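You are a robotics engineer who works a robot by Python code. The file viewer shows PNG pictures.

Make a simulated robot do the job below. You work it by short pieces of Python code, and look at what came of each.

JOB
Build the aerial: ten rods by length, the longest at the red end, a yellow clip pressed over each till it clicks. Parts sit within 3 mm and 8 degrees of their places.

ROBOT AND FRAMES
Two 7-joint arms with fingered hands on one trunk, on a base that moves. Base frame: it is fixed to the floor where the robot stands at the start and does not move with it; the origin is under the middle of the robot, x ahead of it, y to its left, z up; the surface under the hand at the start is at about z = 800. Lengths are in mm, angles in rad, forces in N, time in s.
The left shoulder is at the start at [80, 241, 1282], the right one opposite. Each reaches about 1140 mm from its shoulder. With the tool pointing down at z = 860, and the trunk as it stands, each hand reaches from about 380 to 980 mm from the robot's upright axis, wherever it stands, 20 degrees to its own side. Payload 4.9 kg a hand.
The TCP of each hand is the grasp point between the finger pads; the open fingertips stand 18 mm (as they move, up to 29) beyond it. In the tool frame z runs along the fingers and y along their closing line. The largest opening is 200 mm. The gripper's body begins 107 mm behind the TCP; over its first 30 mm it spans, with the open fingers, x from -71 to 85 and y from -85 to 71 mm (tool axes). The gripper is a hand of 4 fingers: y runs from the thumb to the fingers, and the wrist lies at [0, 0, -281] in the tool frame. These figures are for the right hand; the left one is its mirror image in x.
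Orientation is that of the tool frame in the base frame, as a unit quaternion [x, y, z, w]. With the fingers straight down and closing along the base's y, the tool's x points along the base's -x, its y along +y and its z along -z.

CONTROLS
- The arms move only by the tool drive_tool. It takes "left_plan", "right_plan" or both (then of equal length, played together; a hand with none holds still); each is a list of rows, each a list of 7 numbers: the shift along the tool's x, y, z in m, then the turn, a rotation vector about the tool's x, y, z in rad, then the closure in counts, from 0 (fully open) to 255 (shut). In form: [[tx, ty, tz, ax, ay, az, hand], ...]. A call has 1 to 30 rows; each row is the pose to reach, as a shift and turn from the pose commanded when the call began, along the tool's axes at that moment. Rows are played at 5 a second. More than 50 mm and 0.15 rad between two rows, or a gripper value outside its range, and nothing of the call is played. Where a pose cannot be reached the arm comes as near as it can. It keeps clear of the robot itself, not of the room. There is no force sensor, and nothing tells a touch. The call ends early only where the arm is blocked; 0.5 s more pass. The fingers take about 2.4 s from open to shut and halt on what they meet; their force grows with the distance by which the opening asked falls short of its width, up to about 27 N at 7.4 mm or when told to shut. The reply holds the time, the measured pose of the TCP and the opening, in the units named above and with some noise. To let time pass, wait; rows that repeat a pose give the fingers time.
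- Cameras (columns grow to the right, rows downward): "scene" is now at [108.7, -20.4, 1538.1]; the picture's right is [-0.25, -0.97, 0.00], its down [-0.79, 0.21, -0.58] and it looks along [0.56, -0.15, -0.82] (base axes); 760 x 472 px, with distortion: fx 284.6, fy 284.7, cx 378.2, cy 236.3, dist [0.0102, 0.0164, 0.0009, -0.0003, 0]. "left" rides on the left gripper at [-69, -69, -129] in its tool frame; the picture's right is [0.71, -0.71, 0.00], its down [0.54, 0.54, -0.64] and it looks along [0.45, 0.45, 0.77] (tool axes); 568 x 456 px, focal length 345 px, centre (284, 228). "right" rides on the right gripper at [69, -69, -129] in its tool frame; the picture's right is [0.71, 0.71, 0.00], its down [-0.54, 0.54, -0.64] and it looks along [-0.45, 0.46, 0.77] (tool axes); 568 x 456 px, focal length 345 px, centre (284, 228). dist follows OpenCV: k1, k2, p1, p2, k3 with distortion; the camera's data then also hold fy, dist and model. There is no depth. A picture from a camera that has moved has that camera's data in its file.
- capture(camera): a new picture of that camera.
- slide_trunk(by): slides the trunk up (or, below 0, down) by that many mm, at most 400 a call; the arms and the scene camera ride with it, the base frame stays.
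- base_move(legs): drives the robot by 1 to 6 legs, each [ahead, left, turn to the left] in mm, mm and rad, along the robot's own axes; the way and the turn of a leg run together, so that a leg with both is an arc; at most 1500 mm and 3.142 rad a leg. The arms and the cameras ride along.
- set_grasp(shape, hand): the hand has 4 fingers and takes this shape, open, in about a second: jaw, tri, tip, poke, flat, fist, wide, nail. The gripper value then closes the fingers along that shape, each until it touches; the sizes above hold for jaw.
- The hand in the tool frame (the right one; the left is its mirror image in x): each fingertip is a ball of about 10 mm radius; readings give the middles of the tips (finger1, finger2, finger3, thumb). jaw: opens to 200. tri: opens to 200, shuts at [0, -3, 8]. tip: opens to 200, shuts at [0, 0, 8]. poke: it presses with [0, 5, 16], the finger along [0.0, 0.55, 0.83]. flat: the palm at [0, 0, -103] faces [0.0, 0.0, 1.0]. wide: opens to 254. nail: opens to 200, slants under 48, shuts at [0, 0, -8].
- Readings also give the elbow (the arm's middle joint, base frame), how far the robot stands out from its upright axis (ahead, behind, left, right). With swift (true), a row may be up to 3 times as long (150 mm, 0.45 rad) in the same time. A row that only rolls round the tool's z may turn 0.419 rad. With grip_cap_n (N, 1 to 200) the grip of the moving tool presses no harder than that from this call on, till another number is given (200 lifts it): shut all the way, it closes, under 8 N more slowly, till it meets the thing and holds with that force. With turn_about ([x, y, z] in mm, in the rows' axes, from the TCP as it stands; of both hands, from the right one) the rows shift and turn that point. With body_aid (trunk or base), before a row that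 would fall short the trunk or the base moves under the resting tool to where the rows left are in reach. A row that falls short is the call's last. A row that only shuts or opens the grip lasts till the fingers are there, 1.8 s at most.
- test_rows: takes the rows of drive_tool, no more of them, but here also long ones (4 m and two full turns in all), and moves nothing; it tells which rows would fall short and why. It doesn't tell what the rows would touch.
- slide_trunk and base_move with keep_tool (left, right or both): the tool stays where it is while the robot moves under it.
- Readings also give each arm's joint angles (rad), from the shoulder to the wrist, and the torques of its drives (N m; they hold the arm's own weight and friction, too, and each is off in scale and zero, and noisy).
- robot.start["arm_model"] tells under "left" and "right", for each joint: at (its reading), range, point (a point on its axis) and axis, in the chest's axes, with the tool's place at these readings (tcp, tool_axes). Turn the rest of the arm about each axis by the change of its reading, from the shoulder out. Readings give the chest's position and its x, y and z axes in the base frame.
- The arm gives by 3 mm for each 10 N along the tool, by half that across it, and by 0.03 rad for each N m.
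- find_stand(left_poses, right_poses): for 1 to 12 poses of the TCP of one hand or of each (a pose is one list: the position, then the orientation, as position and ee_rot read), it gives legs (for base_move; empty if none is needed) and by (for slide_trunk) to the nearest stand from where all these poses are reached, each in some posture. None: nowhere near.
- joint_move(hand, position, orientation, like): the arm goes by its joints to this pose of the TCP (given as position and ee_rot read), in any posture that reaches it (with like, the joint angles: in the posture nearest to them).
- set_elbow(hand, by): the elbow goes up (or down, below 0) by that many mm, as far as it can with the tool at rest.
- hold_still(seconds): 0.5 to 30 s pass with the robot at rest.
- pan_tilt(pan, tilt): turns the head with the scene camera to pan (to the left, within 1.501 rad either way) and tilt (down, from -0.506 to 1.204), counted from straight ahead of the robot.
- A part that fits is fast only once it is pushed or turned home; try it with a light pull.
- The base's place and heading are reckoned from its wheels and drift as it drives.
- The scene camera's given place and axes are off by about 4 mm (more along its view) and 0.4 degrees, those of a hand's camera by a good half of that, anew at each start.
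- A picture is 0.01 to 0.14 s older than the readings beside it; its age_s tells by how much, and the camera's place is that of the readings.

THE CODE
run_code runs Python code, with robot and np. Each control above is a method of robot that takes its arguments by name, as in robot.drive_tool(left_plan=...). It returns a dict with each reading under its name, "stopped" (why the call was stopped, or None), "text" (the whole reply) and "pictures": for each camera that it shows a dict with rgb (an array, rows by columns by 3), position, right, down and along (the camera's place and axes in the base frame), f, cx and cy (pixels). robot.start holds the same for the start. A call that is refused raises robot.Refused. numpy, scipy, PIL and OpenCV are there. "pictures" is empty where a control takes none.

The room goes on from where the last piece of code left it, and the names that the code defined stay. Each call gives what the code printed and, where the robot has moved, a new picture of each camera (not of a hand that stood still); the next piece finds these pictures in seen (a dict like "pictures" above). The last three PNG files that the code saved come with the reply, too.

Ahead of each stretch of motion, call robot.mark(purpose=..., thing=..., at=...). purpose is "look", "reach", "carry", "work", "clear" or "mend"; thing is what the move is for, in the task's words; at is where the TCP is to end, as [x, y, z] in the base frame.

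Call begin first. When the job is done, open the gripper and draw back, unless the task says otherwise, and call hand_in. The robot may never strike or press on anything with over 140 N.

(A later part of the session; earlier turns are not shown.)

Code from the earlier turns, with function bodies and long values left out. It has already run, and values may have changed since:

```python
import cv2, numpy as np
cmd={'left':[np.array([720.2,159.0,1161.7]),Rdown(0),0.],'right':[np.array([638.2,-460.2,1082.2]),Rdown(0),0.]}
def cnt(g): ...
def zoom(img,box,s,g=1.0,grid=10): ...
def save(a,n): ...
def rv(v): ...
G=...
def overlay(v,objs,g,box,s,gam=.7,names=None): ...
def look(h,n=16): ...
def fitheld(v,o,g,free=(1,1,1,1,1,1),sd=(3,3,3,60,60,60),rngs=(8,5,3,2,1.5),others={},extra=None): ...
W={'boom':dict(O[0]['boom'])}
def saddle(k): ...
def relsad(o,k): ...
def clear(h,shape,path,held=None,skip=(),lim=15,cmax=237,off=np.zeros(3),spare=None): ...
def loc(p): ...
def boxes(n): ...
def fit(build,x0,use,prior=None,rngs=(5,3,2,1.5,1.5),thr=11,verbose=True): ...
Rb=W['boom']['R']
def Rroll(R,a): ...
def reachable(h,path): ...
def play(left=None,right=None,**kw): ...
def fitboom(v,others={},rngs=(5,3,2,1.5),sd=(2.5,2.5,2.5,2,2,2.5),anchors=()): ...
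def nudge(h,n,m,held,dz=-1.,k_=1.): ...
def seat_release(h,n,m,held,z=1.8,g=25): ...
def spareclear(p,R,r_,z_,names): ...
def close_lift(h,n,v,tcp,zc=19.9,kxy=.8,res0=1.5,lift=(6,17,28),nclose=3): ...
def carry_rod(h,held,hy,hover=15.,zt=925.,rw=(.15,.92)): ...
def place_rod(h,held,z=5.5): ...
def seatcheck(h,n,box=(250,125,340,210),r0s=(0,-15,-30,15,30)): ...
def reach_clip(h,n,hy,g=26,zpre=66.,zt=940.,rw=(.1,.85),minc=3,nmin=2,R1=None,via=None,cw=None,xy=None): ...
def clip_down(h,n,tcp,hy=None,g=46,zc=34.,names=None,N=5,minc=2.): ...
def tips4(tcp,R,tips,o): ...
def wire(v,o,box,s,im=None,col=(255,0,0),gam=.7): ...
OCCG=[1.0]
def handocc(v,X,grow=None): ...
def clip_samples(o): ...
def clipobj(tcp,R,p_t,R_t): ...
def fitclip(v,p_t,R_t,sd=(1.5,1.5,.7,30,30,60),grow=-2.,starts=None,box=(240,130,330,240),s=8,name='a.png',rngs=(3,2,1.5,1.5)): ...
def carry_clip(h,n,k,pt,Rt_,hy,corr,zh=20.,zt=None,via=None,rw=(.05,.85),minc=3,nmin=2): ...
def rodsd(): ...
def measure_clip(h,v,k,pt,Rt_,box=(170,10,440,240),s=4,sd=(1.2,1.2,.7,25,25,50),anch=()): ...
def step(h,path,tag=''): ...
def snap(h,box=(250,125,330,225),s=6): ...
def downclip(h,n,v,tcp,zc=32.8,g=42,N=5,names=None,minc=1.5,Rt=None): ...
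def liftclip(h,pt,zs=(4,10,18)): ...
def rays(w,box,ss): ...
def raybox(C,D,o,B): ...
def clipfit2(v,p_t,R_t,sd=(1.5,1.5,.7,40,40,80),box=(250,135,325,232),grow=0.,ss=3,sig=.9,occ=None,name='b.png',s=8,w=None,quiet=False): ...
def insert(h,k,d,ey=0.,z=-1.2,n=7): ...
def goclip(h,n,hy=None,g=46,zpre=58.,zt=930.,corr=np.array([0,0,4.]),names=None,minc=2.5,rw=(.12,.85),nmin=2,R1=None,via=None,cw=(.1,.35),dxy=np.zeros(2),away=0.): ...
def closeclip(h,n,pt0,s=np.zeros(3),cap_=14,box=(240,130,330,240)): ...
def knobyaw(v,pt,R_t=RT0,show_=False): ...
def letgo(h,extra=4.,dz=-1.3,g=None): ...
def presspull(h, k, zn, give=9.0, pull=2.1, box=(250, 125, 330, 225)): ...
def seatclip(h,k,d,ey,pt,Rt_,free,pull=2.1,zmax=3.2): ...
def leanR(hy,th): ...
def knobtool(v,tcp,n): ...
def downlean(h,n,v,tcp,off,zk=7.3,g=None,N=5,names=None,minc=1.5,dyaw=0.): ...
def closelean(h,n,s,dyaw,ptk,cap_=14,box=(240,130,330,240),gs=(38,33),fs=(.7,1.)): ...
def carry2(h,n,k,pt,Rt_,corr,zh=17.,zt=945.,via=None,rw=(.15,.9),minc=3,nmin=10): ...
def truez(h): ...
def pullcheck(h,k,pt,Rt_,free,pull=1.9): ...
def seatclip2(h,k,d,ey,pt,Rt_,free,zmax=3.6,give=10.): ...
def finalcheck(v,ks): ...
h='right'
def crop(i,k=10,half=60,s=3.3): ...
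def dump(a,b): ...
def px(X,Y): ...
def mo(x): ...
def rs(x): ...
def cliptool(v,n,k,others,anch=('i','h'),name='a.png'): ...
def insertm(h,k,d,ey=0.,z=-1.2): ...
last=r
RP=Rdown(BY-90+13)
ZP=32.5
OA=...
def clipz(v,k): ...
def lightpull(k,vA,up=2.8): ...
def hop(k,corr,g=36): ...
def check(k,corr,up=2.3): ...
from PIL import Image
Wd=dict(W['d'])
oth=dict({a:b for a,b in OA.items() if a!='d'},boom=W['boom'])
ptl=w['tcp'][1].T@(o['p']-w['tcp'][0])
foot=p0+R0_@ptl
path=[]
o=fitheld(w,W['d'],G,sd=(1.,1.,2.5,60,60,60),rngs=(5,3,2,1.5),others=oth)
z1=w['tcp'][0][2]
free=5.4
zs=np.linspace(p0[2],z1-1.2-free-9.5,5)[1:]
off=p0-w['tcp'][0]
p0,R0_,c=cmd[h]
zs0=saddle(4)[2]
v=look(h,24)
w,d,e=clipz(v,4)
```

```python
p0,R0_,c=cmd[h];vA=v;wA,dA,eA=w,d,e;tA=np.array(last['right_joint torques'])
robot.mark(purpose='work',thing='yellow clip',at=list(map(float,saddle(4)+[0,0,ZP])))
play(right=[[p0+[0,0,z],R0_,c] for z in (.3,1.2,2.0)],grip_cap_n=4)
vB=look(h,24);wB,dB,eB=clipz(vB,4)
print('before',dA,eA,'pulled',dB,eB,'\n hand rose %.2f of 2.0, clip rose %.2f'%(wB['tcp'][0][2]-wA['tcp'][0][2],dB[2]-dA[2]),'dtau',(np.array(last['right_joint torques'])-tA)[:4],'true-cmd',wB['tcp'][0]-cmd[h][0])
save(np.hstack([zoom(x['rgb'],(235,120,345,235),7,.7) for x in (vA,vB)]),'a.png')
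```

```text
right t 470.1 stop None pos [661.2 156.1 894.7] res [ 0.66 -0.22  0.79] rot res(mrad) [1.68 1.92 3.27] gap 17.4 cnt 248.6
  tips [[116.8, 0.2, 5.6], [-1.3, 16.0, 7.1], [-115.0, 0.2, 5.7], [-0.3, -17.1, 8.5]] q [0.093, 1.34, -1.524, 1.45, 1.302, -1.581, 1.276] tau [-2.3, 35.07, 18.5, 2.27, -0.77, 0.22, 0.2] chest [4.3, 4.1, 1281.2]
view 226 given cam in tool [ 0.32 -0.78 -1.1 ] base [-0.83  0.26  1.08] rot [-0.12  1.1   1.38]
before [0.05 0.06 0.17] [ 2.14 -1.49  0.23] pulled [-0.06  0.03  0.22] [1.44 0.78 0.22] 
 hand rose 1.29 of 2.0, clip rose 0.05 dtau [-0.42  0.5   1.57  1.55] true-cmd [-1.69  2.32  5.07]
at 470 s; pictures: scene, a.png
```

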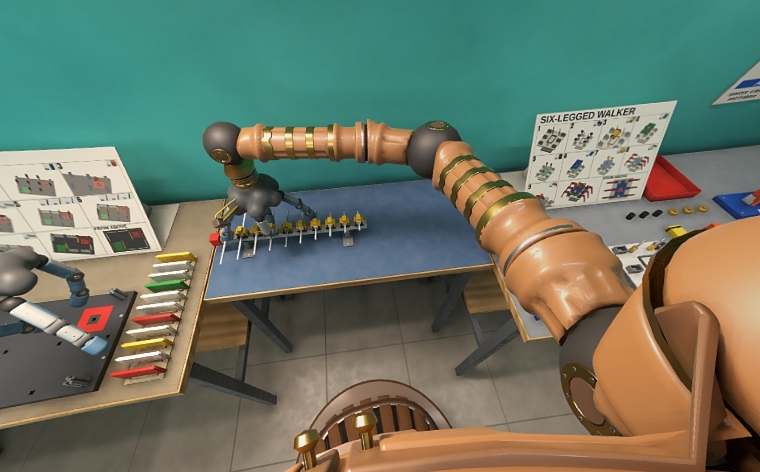

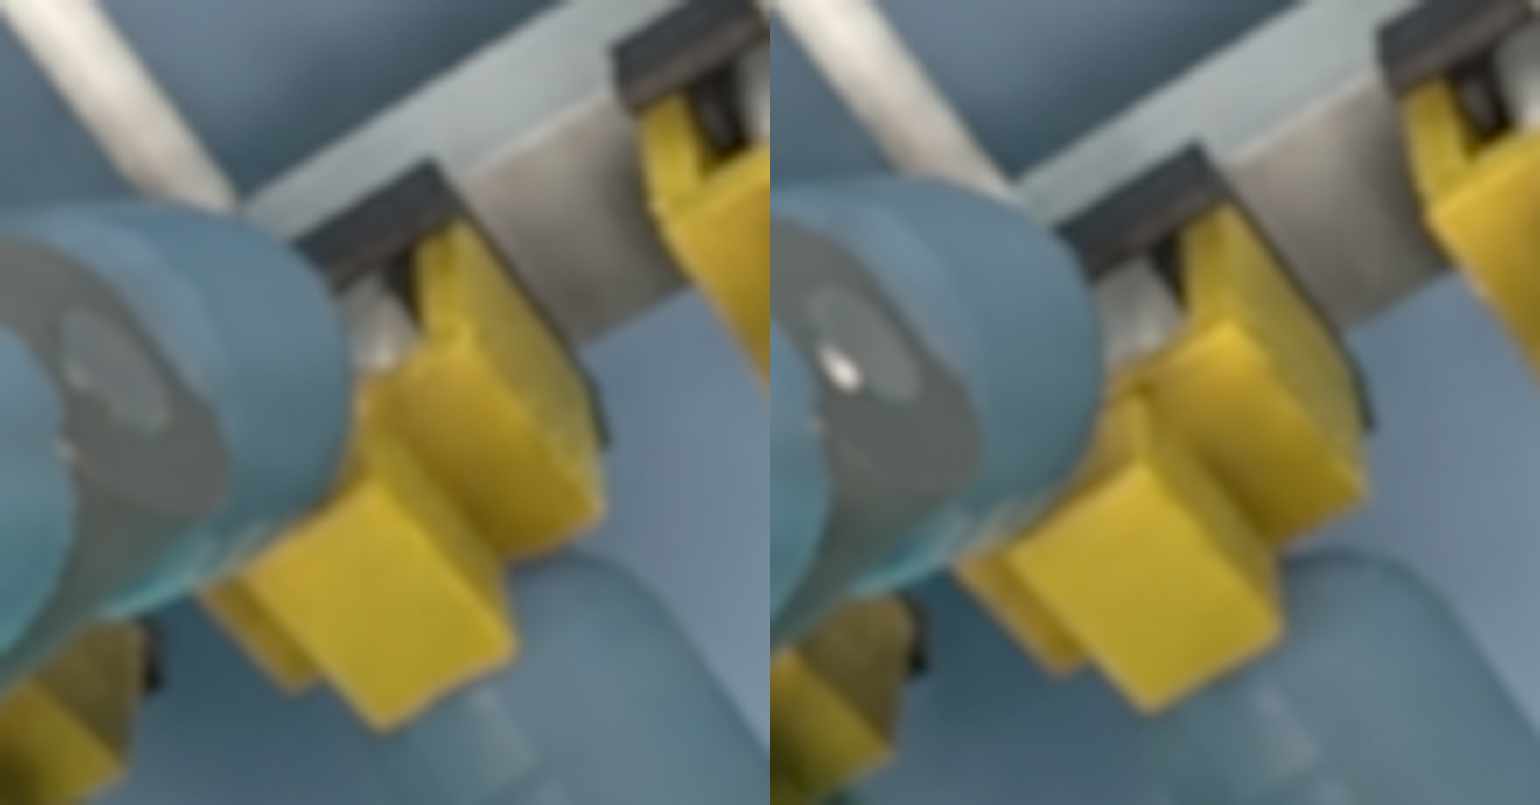

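```python
p0,R0_,c=cmd[h];vA=vB;wA,dA,eA=wB,dB,eB;tA=np.array(last['right_joint torques'])
play(right=[[p0+[0,0,z],R0_,c] for z in (.7,1.4)])
vB=look(h,24);wB,dB,eB=clipz(vB,4)
print('before',dA,eA,'pulled',dB,eB,'\n hand rose %.2f of 1.4, clip rose %.2f'%(wB['tcp'][0][2]-wA['tcp'][0][2],dB[2]-dA[2]),'dtau',(np.array(last['right_joint torques'])-tA)[:4],'true-cmd',wB['tcp'][0]-cmd[h][0])
save(np.hstack([zoom(x['rgb'],(235,120,345,235),7,.7) for x in (vA,vB)]),'a.png')
```

```text
right t 470.9 stop None pos [660.6 155.8 895.6] res [ 0.06 -0.52  0.29] rot res(mrad) [1.63 1.92 6.1 ] gap 16.0 cnt 248.6
  tips [[124.9, -0.2, 1.8], [-1.0, 18.2, 6.4], [-124.4, 0.4, 1.5], [-0.3, -17.1, 8.5]] q [0.094, 1.34, -1.522, 1.454, 1.302, -1.583, 1.276] tau [-1.71, 35.58, 18.85, 0.83, -0.72, -0.02, 0.16] chest [4.4, 4.2, 1281.2]
view 227 given cam in tool [ 0.95 -1.04 -1.42] base [-1.15  0.88  1.38] rot [-0.83 -0.14 -0.23]
before [-0.06  0.03  0.22] [1.44 0.78 0.22] pulled [-0.1  -0.03  0.12] [1.87 0.61 0.02] 
 hand rose 0.92 of 1.4, clip rose -0.10 dtau [ 0.59  0.51  0.35 -1.44] true-cmd [-1.85  2.19  4.59]
at 471 s; pictures: scene, a.png
```

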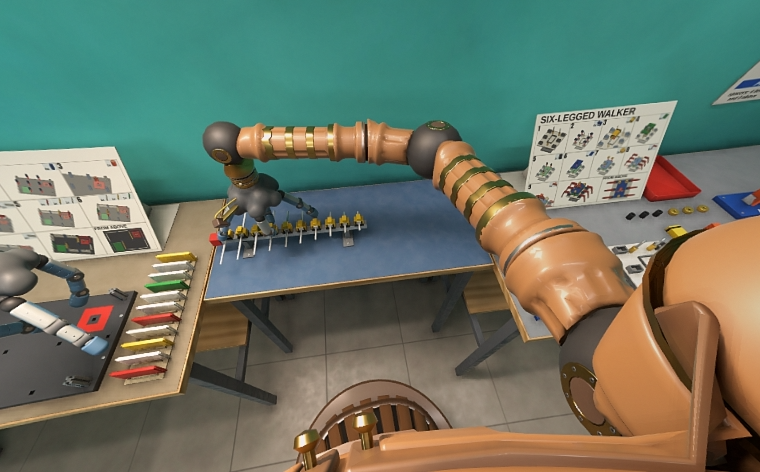

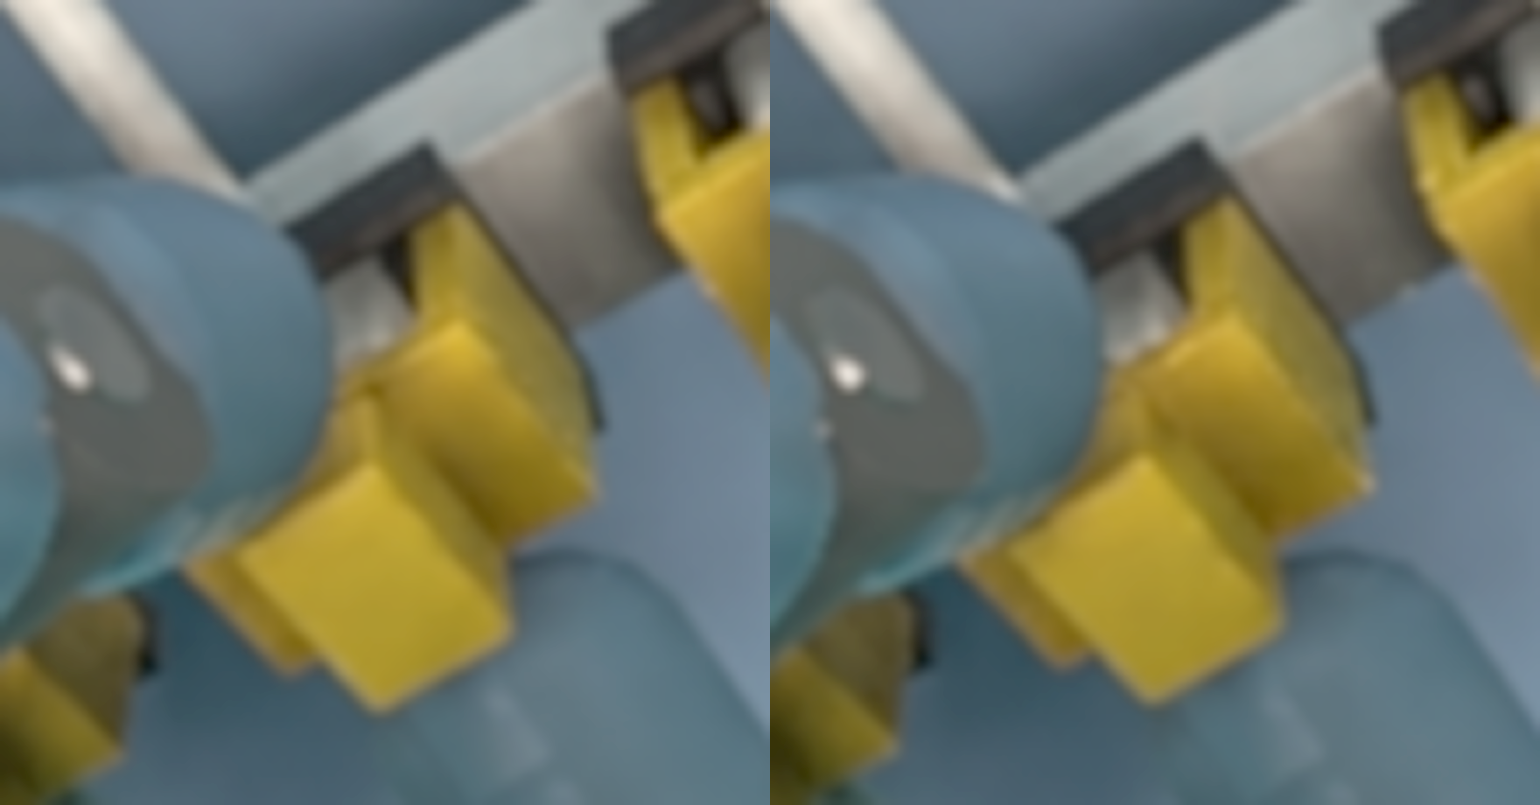

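```python
outs=[];corr=np.array([-2.2,1.9,5.5])
for k in (3,2,1):
    corr,rise,hr=check(k,corr,up=2.2)
    outs.append(np.array(Image.open('a.png').convert('RGB').resize((990,518))))
    if rise>.6:print('LOOK AT',k);break
save(np.vstack(outs),'a.png')
```

```text
least clearance 5.7
right t 474.2 stop None pos [666.5 197.7 895.8] res [-0.21 -0.55  2.09] rot res(mrad) [ 4.16  1.64 -0.84] gap 19.0 cnt 244.8
  tips [[135.2, -0.5, -5.2], [0.0, 16.7, 6.7], [-136.1, -0.1, -5.7], [0.3, -18.1, 7.6]] q [-0.012, 1.346, -1.499, 1.306, 1.335, -1.573, 1.204] tau [-2.53, 35.24, 17.03, 1.7, -0.26, -0.07, 0.01] chest [5.2, 4.5, 1283.3]
view 228 given cam in tool [ 1.82 -2.6  -1.21] base [-2.78  1.53  1.22] rot [ 0.2  -1.12 -1.29]
tips apart 34.8
tcp rel saddle [-1.    1.09 33.32] true-cmd [-2.4   2.57  6.32]
right t 475.1 stop None pos [665.4 198.3 895.9] res [-1.31  0.05 -0.01] rot res(mrad) [ 4.16  1.64 -0.84] gap 19.0 cnt 244.8
  tips [[130.7, 0.0, -1.2], [0.0, 16.7, 6.7], [-130.8, 0.4, -1.1], [0.3, -18.1, 7.6]] q [-0.01, 1.346, -1.497, 1.307, 1.335, -1.573, 1.204] tau [-1.99, 37.63, 17.56, 1.83, -0.34, -0.29, 0.13] chest [5.5, 4.7, 1283.2]
view 229 given cam in tool [ 0.12 -0.77 -2.12] base [-0.78  0.03  2.12] rot [ 1.3  -1.15  1.59]
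clip 3 before [0.04 0.1  0.93] [ 0.89  1.64 -0.11] pulled [0.04 0.07 0.54] [ 0.37  2.02 -0.19] 
 hand rose 0.66 of 2.2, clip rose -0.39 dtau [0.54 2.39 0.53 0.13]
least clearance 5.9
right t 478.6 stop None pos [670.4 239.2 896. ] res [-1.5  -0.44  2.7 ] rot res(mrad) [ 4.01  4.46 -0.84] gap 14.5 cnt 244.8
  tips [[133.7, -0.2, -4.1], [-0.3, 16.3, 8.5], [-133.7, 0.6, -3.6], [0.2, -16.7, 9.0]] q [-0.117, 1.349, -1.473, 1.171, 1.332, -1.566, 1.173] tau [-2.3, 37.3, 16.17, 0.55, -0.71, 0.03, 0.14] chest [5.1, 4.8, 1283.3]
view 230 given cam in tool [ 0.46 -0.4  -0.91] base [-0.44  0.41  0.92] rot [ 0.13 -2.37 -1.66]
tips apart 33.0
tcp rel saddle [-1.04  0.4  33.05] true-cmd [-2.62  2.22  6.46]
right t 479.4 stop None pos [672.2 240.3 897.4] res [0.3  0.66 1.9 ] rot res(mrad) [ 4.01  4.46 -2.33] gap 14.1 cnt 244.8
  tips [[126.7, 0.2, 0.5], [-0.3, 16.3, 8.5], [-127.9, -0.3, -0.1], [0.2, -16.7, 9.0]] q [-0.117, 1.351, -1.471, 1.169, 1.332, -1.569, 1.173] tau [-2.37, 37.75, 16.64, 1.28, -0.39, -0.09, -0.05] chest [5.3, 4.8, 1283.3]
view 231 given cam in tool [-1.3  -1.98 -1.02] base [-1.83 -1.5   1.02] rot [-1.74 -3.08  0.17]
clip 2 before [0.02 0.08 0.36] [0.   0.99 0.05] pulled [0.33 0.38 1.74] [0.48 0.76 0.97] 
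 hand rose 1.66 of 2.2, clip rose 1.37 dtau [-0.07  0.45  0.47  0.73]
LOOK AT 2
at 479 s; pictures: scene, right, a.png
```

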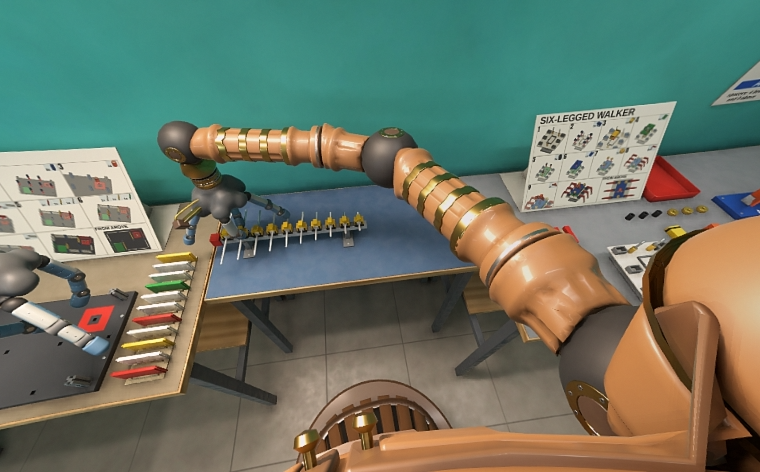

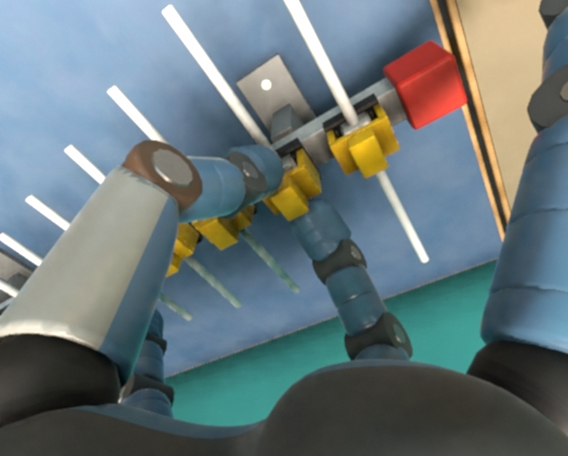

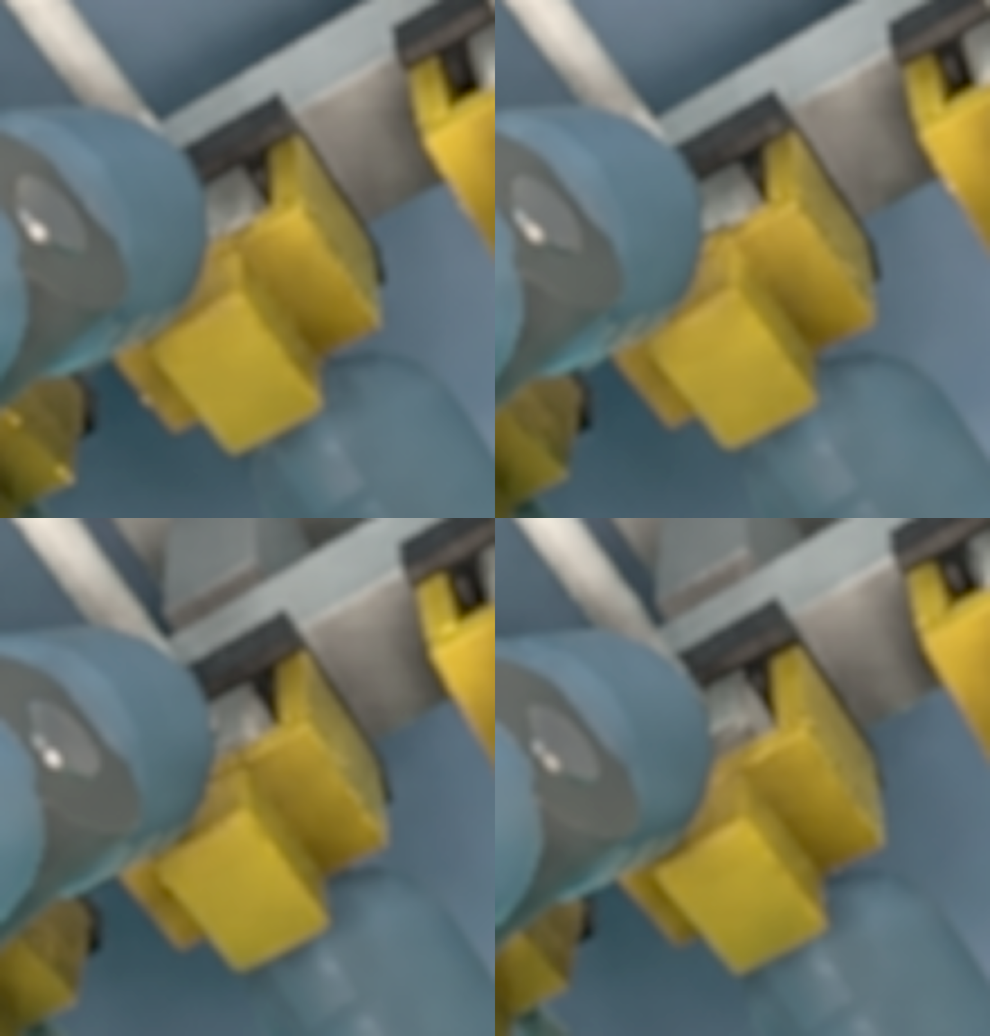

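```python
k=2;n='b';p0,R0_,c=cmd[h]
robot.mark(purpose='mend',thing='yellow clip',at=list(map(float,saddle(k)+[0,0,ZP+9])))
play(right=[[p0+[0,0,z],R0_,c] for z in (2.8,5.6,7.2)])
v=look(h,24)
Wd=dict(W[n]);W[n]=dict(Wd,p=saddle(k)+[0,0,9.]);OA[n]=W[n]
w,d,e=clipz(v,k)
oth=dict({a:b for a,b in OA.items() if a!=n},boom=W['boom'])
o=fitheld(w,W[n],G,sd=(1.5,1.5,1.5,60,60,80),rngs=(5,3,2,1.5),others=oth);print(relsad(o,k),fit.sd)
print('tcp rel saddle',Rb.T@(w['tcp'][0]-saddle(k)),'true-cmd',w['tcp'][0]-cmd[h][0])
OCCG[0]=-1;save(overlay(w,dict(oth,o=o),G,(225,105,365,245),7),'a.png');OCCG[0]=1.
```

```text
right t 480.4 stop None pos [671.4 239.8 903.7] res [-0.5   0.16  1.  ] rot res(mrad) [ 4.16  1.64 -0.84] gap 15.1 cnt 244.8
  tips [[129.6, -0.2, -0.5], [0.2, 18.1, 8.0], [-129.5, -0.1, 0.1], [-0.5, -16.9, 8.4]] q [-0.115, 1.368, -1.484, 1.178, 1.351, -1.564, 1.18] tau [-4.01, 36.65, 16.67, 1.13, 0.04, -0.22, 0.0] chest [5.4, 4.8, 1283.5]
view 232 given cam in tool [ 0.14 -0.97 -1.52] base [-0.98  0.03  1.52] rot [ 0.47 -0.5   0.03]
  fit: [(0, 'o', 53, 0.17)]
(array([0.24, 0.77, 8.83]), array([2.71, 4.2 , 0.  ])) [ 0.78  0.34  1.08  9.61 25.25 11.78]
tcp rel saddle [-0.86  0.78 41.73] true-cmd [-2.4   2.58  5.74]
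at 480 s; pictures: scene, right, a.png
```

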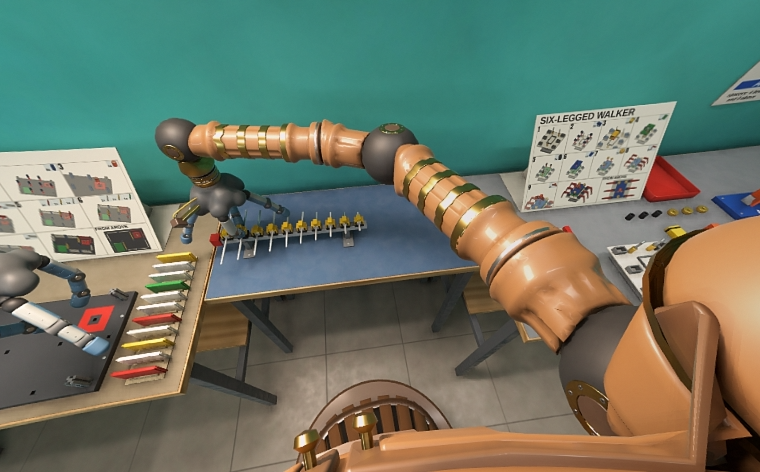

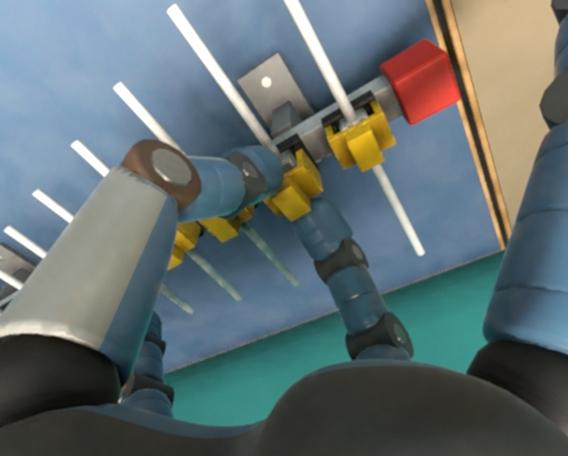

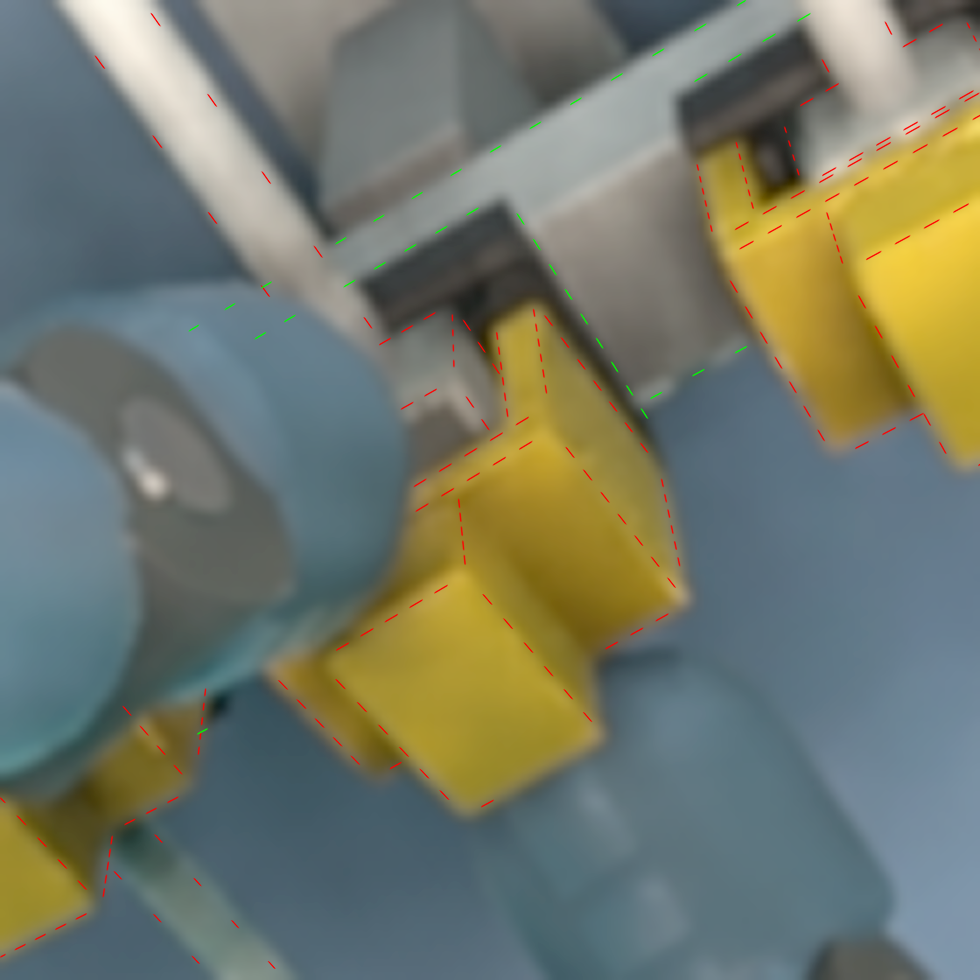

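```python
p0,R0_,c=cmd[h];ptl=w['tcp'][1].T@(o['p']-w['tcp'][0]);foot=p0+R0_@ptl;print(ptl)
path=[]
for f,z in ((.6,.8),(1,2.6),(1,5),(1,7.0),(1,8.3),(1,9.0)):
    R1=Rb@rv(np.radians([0,-2.0*f,-1.5*f]))@Rb.T@R0_
    path.append([foot+Rb@[0*f,-.75*f,-z]-R1@ptl,R1,c])
robot.mark(purpose='mend',thing='yellow clip',at=list(map(float,saddle(k)+[0,0,ZP])))
play(right=path);v=look(h,24)
W[n]=Wd;OA[n]=Wd
w,d,e=clipz(v,k)
o=fitheld(w,W[n],G,sd=(1.,1.,2.5,60,60,60),rngs=(5,3,2,1.5),others=oth);print(relsad(o,k),fit.sd,'tight',d,e)
print('tcp rel saddle',Rb.T@(w['tcp'][0]-saddle(k)),'true-cmd',w['tcp'][0]-cmd[h][0])
OCCG[0]=-1;save(overlay(w,dict(oth,o=o),G,(225,105,365,245),7),'a.png');OCCG[0]=1.
p0,R0_,c=cmd[h];off=p0-w['tcp'][0]
for sp in ((130,0),(122,4),(115,7)):clear(h,'tip',[[p0+[0,0,-3],R0_,c]],off=off,spare=sp,skip=(n,),lim=40)
```

```text
[-0.4  1.1 32.9]
right t 481.7 stop None pos [670.7 239.4 896.3] res [0.02 0.32 2.66] rot res(mrad) [5.95 0.69 4.18] gap 15.5 cnt 244.8
  tips [[130.1, 0.3, -1.8], [0.2, 18.1, 8.0], [-130.8, 0.3, -1.9], [-0.5, -16.9, 8.4]] q [-0.106, 1.36, -1.497, 1.211, 1.314, -1.55, 1.229] tau [-1.89, 36.06, 15.86, 1.27, -0.32, -0.2, 0.01] chest [5.1, 4.8, 1283.5]
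view 233 given cam in tool [ 1.23 -1.84 -0.68] base [-1.96  1.07  0.61] rot [-1.17  0.47 -0.18]
  fit: [(0, 'o', 60, 0.16)]
(array([ 0.49, -0.01,  0.54]), array([0.89, 0.81, 0.72])) [ 0.73  0.34  1.08  9.3  17.34 12.04] tight [0.15 0.08 0.94] [0.8  0.99 0.51]
tcp rel saddle [-2.3  -0.06 33.53] true-cmd [-2.71  2.47  6.6 ]
right rows 1 clearance {'boom': (8.2, 0, (0, -17, 8)), 'A': (1.3, 0, (0, 17, 8)), 'B': (12.1, 0, (-130, 0, 0)), 'C': (23.5, 0, (0, 17, 8)), 'E': (24.0, 0, (0, -17, 8)), 'I': (28.3, 0, (-146, 0, -11)), 'J': (32.5, 0, (-125, 0, -8)), 'a': (16.0, 0, (0, 17, 8)), 'c': (16.8, 0, (0, -17, 8)), 'd': (24.7, 0, (-125, 0, -8)), 'e': (5.2, 0, (-130, 0, 0)), 'f': (19.8, 0, (-146, 0, -11))}
right rows 1 clearance {'boom': (8.2, 0, (0, -17, 8)), 'A': (1.3, 0, (0, 17, 8)), 'B': (8.7, 0, (-122, 0, 4)), 'C': (23.5, 0, (0, 17, 8)), 'E': (24.0, 0, (0, -17, 8)), 'I': (28.3, 0, (-146, 0, -11)), 'J': (24.4, 0, (-122, 0, 4)), 'a': (16.0, 0, (0, 17, 8)), 'c': (16.8, 0, (0, -17, 8)), 'd': (17.0, 0, (-122, 0, 4)), 'e': (3.3, 0, (-120, 0, 0)), 'f': (19.8, 0, (-146, 0, -11))}
right rows 1 clearance {'boom': (8.2, 0, (0, -17, 8)), 'A': (1.3, 0, (0, 17, 8)), 'B': (7.3, 0, (-115, 0, 7)), 'C': (23.5, 0, (0, 17, 8)), 'E': (24.0, 0, (0, -17, 8)), 'I': (28.3, 0, (-146, 0, -11)), 'J': (17.1, 0, (-115, 0, 7)), 'a': (16.0, 0, (0, 17, 8)), 'c': (16.8, 0, (0, -17, 8)), 'd': (9.9, 0, (-115, 0, 7)), 'e': (3.3, 0, (-115, 0, 7)), 'f': (19.8, 0, (-146, 0, -11))}
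at 482 s; pictures: scene, right, a.png
```

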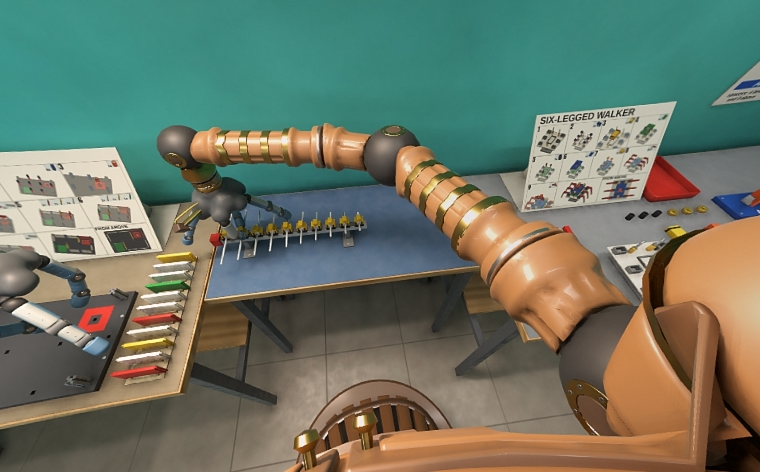

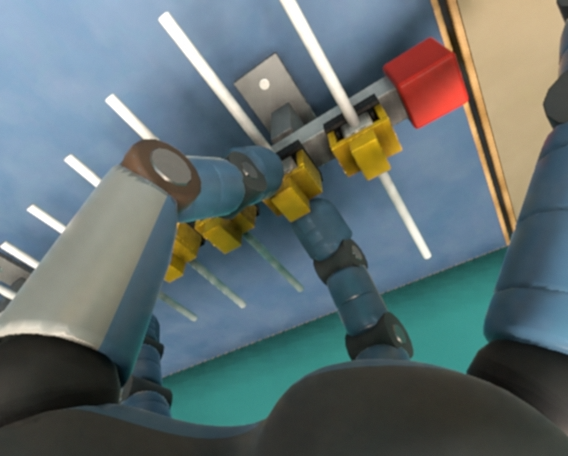

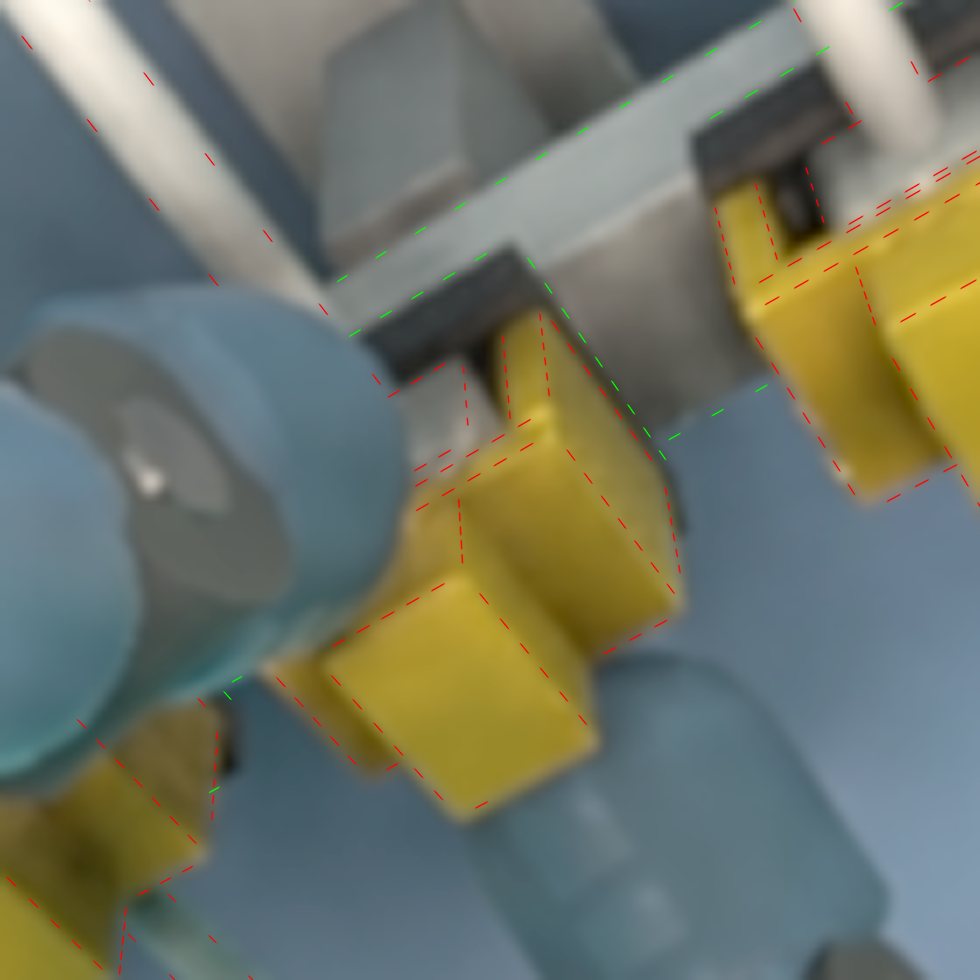

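```python
p0,R0_,c=cmd[h];z1=w['tcp'][0][2];free=6.0;zs0=saddle(k)[2]
zs=np.linspace(p0[2],z1-.8-free-10.5,5)[1:]
robot.mark(purpose='work',thing='yellow clip',at=list(map(float,saddle(k)+[0,0,ZP])))
play(right=[[p0,R0_,cnt(5)]]+[[np.r_[(p0+Rb@[.2*(i+1),0,0])[:2],z],R0_,cnt(5)] for i,z in enumerate(zs)],grip_cap_n=24)
v=look(h,24);w,d,e=clipz(v,k);print('clip',d,e)
zp=w['tcp'][0][2];print('tcp rel saddle',Rb.T@(w['tcp'][0]-saddle(k)),'true-cmd',w['tcp'][0]-cmd[h][0]);im1=zoom(v['rgb'],(235,120,345,235),7,.7)
p1,_,c=cmd[h];zn=zp+.6-free-.3
play(right=[[np.r_[(p0+Rb@[x,0,0])[:2],z],R0_,c] for x,z in ((.6,zn-4.2),(.4,zn-1.2),(.3,zn))])
v=look(h,24);w,d,e=clipz(v,k);print('clip',d,e)
print('tcp rel saddle',Rb.T@(w['tcp'][0]-saddle(k)),'true-cmd',w['tcp'][0]-cmd[h][0])
save(np.hstack([im1,zoom(v['rgb'],(235,120,345,235),7,.7)]),'a.png')
```

```text
right t 483.1 stop None pos [669.7 239.7 893.8] res [-1.77  0.72 10.86] rot res(mrad) [7.04 7.82 7.01] gap 15.6 cnt 248.6
  tips [[115.6, 0.1, 6.2], [-0.5, 16.1, 6.8], [-115.5, 0.1, 6.2], [-0.5, -14.7, 7.3]] q [-0.112, 1.353, -1.492, 1.192, 1.314, -1.548, 1.215] tau [-1.26, 27.03, 10.35, -2.67, -1.86, 0.65, 0.08] chest [3.1, 2.8, 1282.2]
view 234 given cam in tool [ 0.44 -1.24 -0.32] base [-1.28  0.33  0.29] rot [ 0.17 -0.24 -2.44]
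clip [0.02 0.06 0.24] [ 1.45 -1.01  0.03]
tcp rel saddle [-2.5   0.36 31.3 ] true-cmd [-3.66  3.01 15.07]
right t 483.9 stop None pos [669.6 239.5 894.3] res [-1.37  0.46  1.99] rot res(mrad) [8.6  6.44 1.39] gap 15.2 cnt 248.6
  tips [[115.6, 0.1, 6.2], [-0.5, 16.1, 6.8], [-115.5, 0.1, 6.2], [-0.5, -14.7, 7.3]] q [-0.106, 1.353, -1.492, 1.208, 1.309, -1.552, 1.225] tau [-0.67, 38.06, 15.92, 1.03, -0.87, -0.61, 0.04] chest [4.7, 3.6, 1282.7]
view 235 given cam in tool [ 1.07 -0.94 -1.22] base [-1.06  0.99  1.19] rot [-2.23 -2.21  0.91]
clip [0.06 0.1  0.25] [ 1.56 -1.43  0.18]
tcp rel saddle [-2.62  0.24 31.7 ] true-cmd [-3.28  2.85  6.1 ]
at 484 s; pictures: scene, a.png
```

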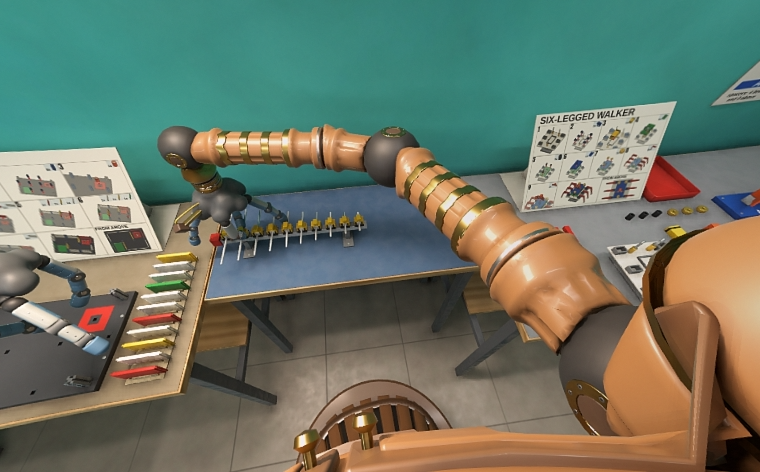

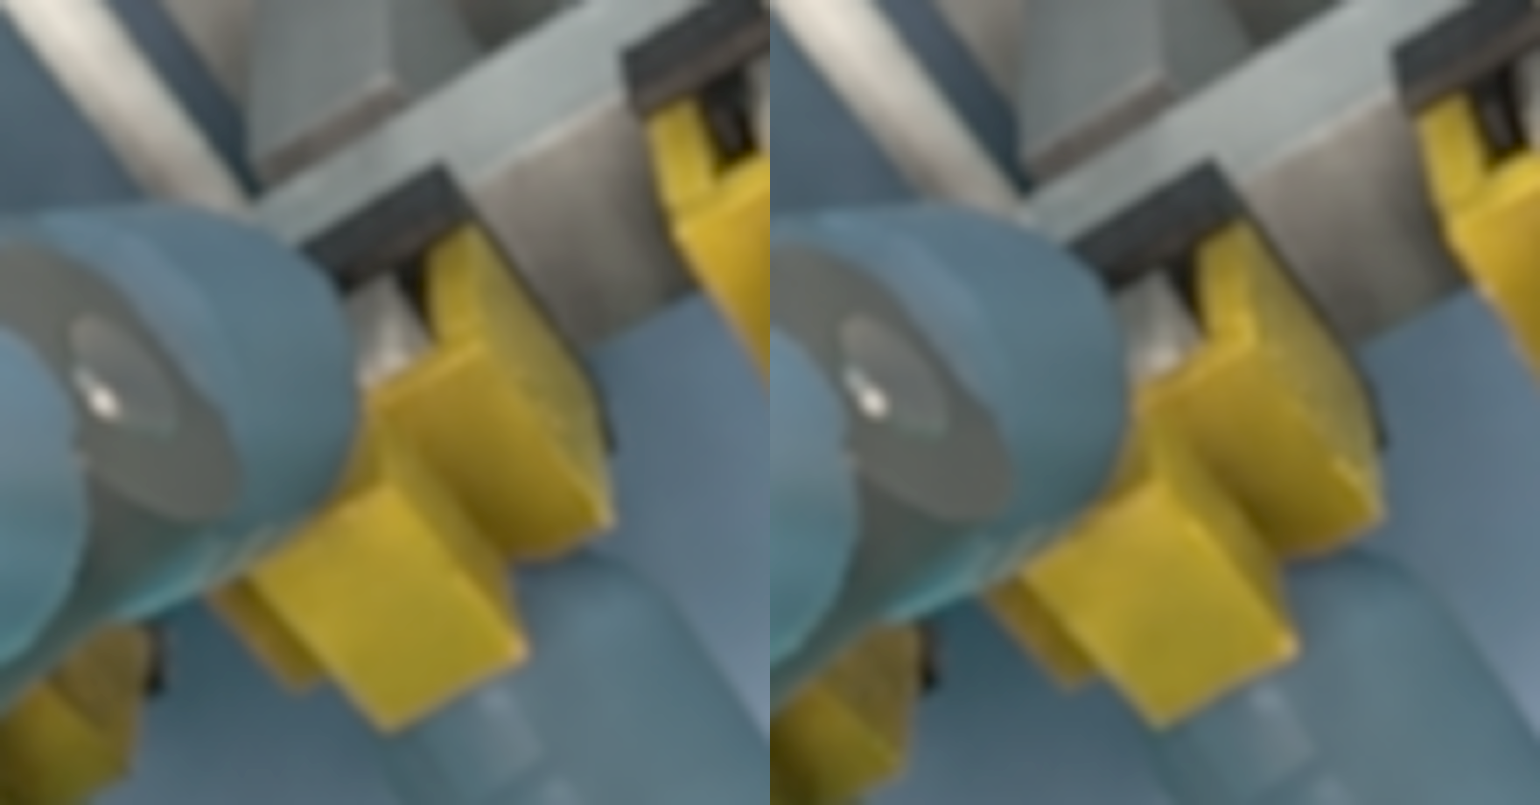

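```python
p0,R0_,c=cmd[h];vA=v;wA,dA,eA=w,d,e;tA=np.array(last['right_joint torques'])
robot.mark(purpose='work',thing='yellow clip',at=list(map(float,saddle(k)+[0,0,ZP+1])))
play(right=[[p0+[0,0,z],R0_,c] for z in (.2,1.1,2.2,3.2)],grip_cap_n=4)
vB=look(h,24);wB,dB,eB=clipz(vB,k)
print('before',dA,eA,'pulled',dB,eB,'\n hand rose %.2f of 3.2, clip rose %.2f'%(wB['tcp'][0][2]-wA['tcp'][0][2],dB[2]-dA[2]),'dtau',(np.array(last['right_joint torques'])-tA)[:4],'true-cmd',wB['tcp'][0]-cmd[h][0])
save(np.hstack([zoom(x['rgb'],(235,120,345,235),7,.7) for x in (vA,vB)]),'a.png')
```

```text
right t 485.2 stop None pos [670.6 239.1 896.3] res [-0.37  0.06  0.79] rot res(mrad) [4.42 4.86 1.32] gap 13.5 cnt 248.6
  tips [[117.9, 0.4, 5.0], [-0.2, 16.6, 7.6], [-117.7, -0.6, 5.2], [0.9, -16.4, 9.1]] q [-0.106, 1.354, -1.491, 1.211, 1.307, -1.555, 1.227] tau [-1.16, 39.26, 17.94, 1.69, -0.87, -0.42, 0.24] chest [5.1, 3.7, 1282.9]
view 236 given cam in tool [ 0.9  -1.79 -0.24] base [-1.86  0.75  0.18] rot [ 1.24 -2.55  1.87]
before [0.06 0.1  0.25] [ 1.56 -1.43  0.18] pulled [0.05 0.04 0.05] [0.83 2.69 0.1 ] 
 hand rose 1.73 of 3.2, clip rose -0.20 dtau [-0.49  1.2   2.02  0.66] true-cmd [-2.58  2.52  4.63]
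at 485 s; pictures: scene, a.png
```

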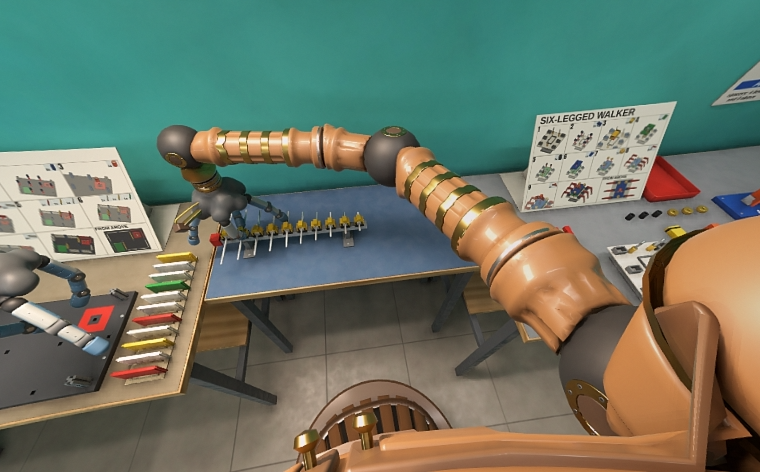

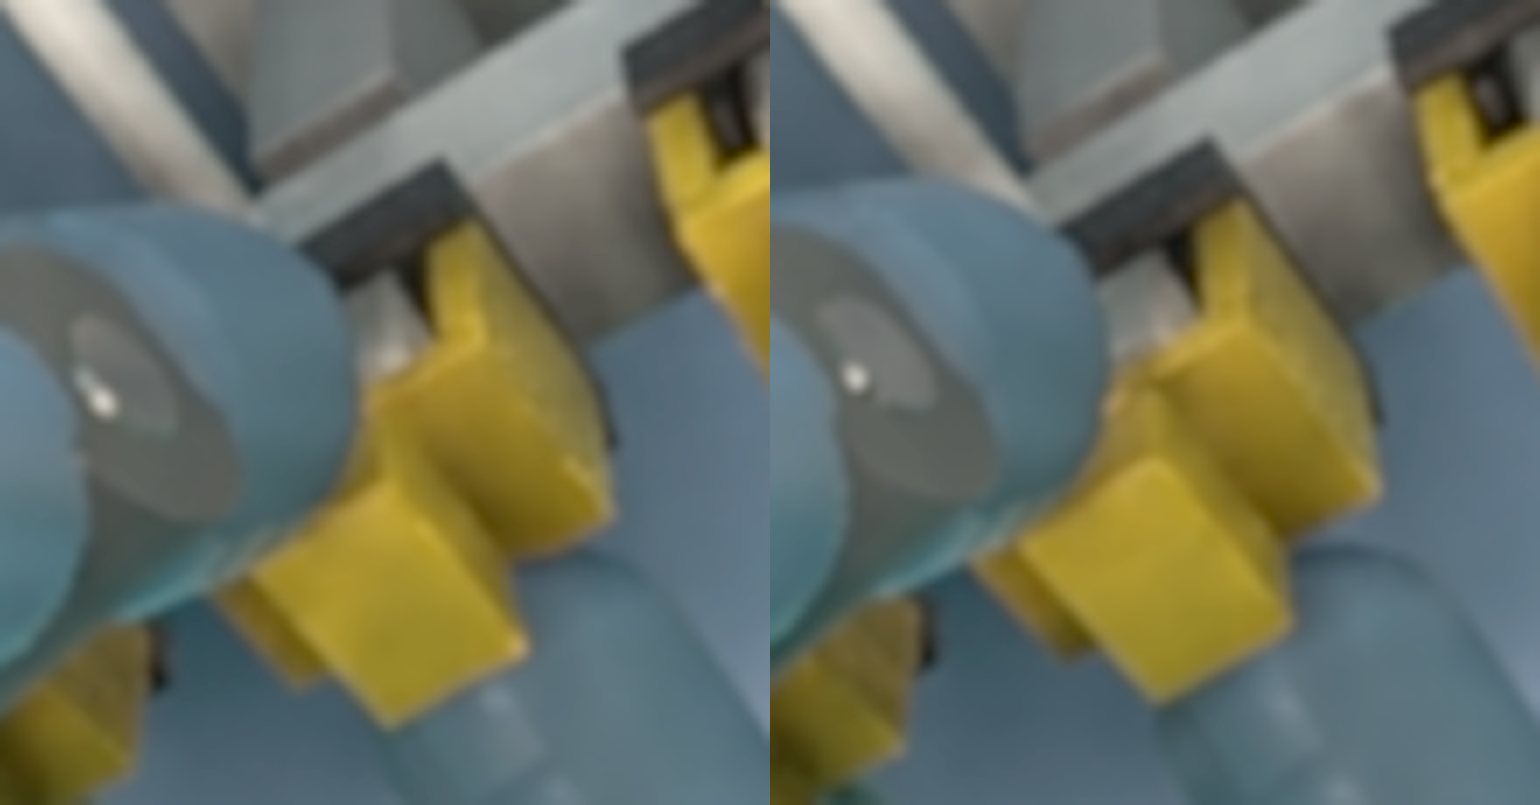

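```python
for n_,o_ in W.items():
    if o_['kind']=='box':print(n_,loc(o_['p']),o_['B'])
corr=np.array([-2.5,2.3,6.0]);T1=saddle(1)+[0,0,ZP]
bx=[n_ for n_ in W if W[n_]['kind']=='box']
cl=[spareclear(T1,RP,r_,z_,bx) for r_,z_ in ((146,-12),(134,-4),(126,1))];print(cl)
if all(x>8 for d_ in cl for x in d_.values()) and bx:
    corr,rise,hr=check(1,corr,up=2.2)
```

```text
rackR [-149.75 -899.9   -65.78] [[[ -45.  -108.     0. ]
  [  42.   106.5   66. ]]]
posterR [  115.3  -1119.84   -65.78] [[[-100. -190.    0.]
  [ 100.  190.  280.]]]
posterL [119.97 420.16 -65.78] [[[-100. -200.    0.]
  [ 100.  200.  280.]]]
[{'rackR': 657.6, 'posterR': 777.6, 'posterL': 84.1}, {'rackR': 668.0, 'posterR': 789.3, 'posterL': 92.7}, {'rackR': 675.0, 'posterR': 797.1, 'posterL': 98.7}]
least clearance 5.7
right t 489.2 stop None pos [676.1 280.3 895.3] res [-1.08 -1.    2.09] rot res(mrad) [ 1.64 -4.16 -0.84] gap 15.0 cnt 244.8
  tips [[129.5, 0.7, -1.0], [-0.2, 16.6, 7.6], [-130.1, 0.3, -1.1], [-0.2, -17.5, 8.0]] q [-0.229, 1.377, -1.478, 1.018, 1.354, -1.539, 1.136] tau [-2.6, 39.17, 15.87, 0.98, -0.34, -0.04, 0.02] chest [5.3, 4.4, 1280.7]
view 237 given cam in tool [ 1.47 -0.57 -2.62] base [-0.73  1.4   2.62] rot [-1.66  0.2  -0.54]
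tips apart 34.1
tcp rel saddle [-0.28 -0.38 32.21] true-cmd [-2.16  1.42  5.71]
right t 490.0 stop None pos [675.7 281.8 898.3] res [-1.48  0.5   2.89] rot res(mrad) [ 1.64 -4.16 -0.84] gap 15.4 cnt 244.8
  tips [[126.3, -0.7, 1.5], [-0.4, 16.4, 7.2], [-127.4, 0.0, 0.5], [-0.2, -17.5, 8.0]] q [-0.23, 1.381, -1.477, 1.018, 1.354, -1.543, 1.136] tau [-3.2, 39.68, 15.09, 1.09, -0.16, -0.28, 0.09] chest [5.5, 4.2, 1280.7]
view 238 given cam in tool [-0.21  0.16 -1.72] base [ 0.17 -0.2   1.72] rot [1.14 1.11 0.32]
clip 1 before [-0.03 -0.03  0.4 ] [ 0.28 -0.65  0.16] pulled [0.15 0.06 2.99] [ 2.34  1.08 -0.16] 
 hand rose 2.78 of 2.2, clip rose 2.59 dtau [-0.6   0.51 -0.78  0.11]
at 490 s; pictures: scene, right, a.png
```

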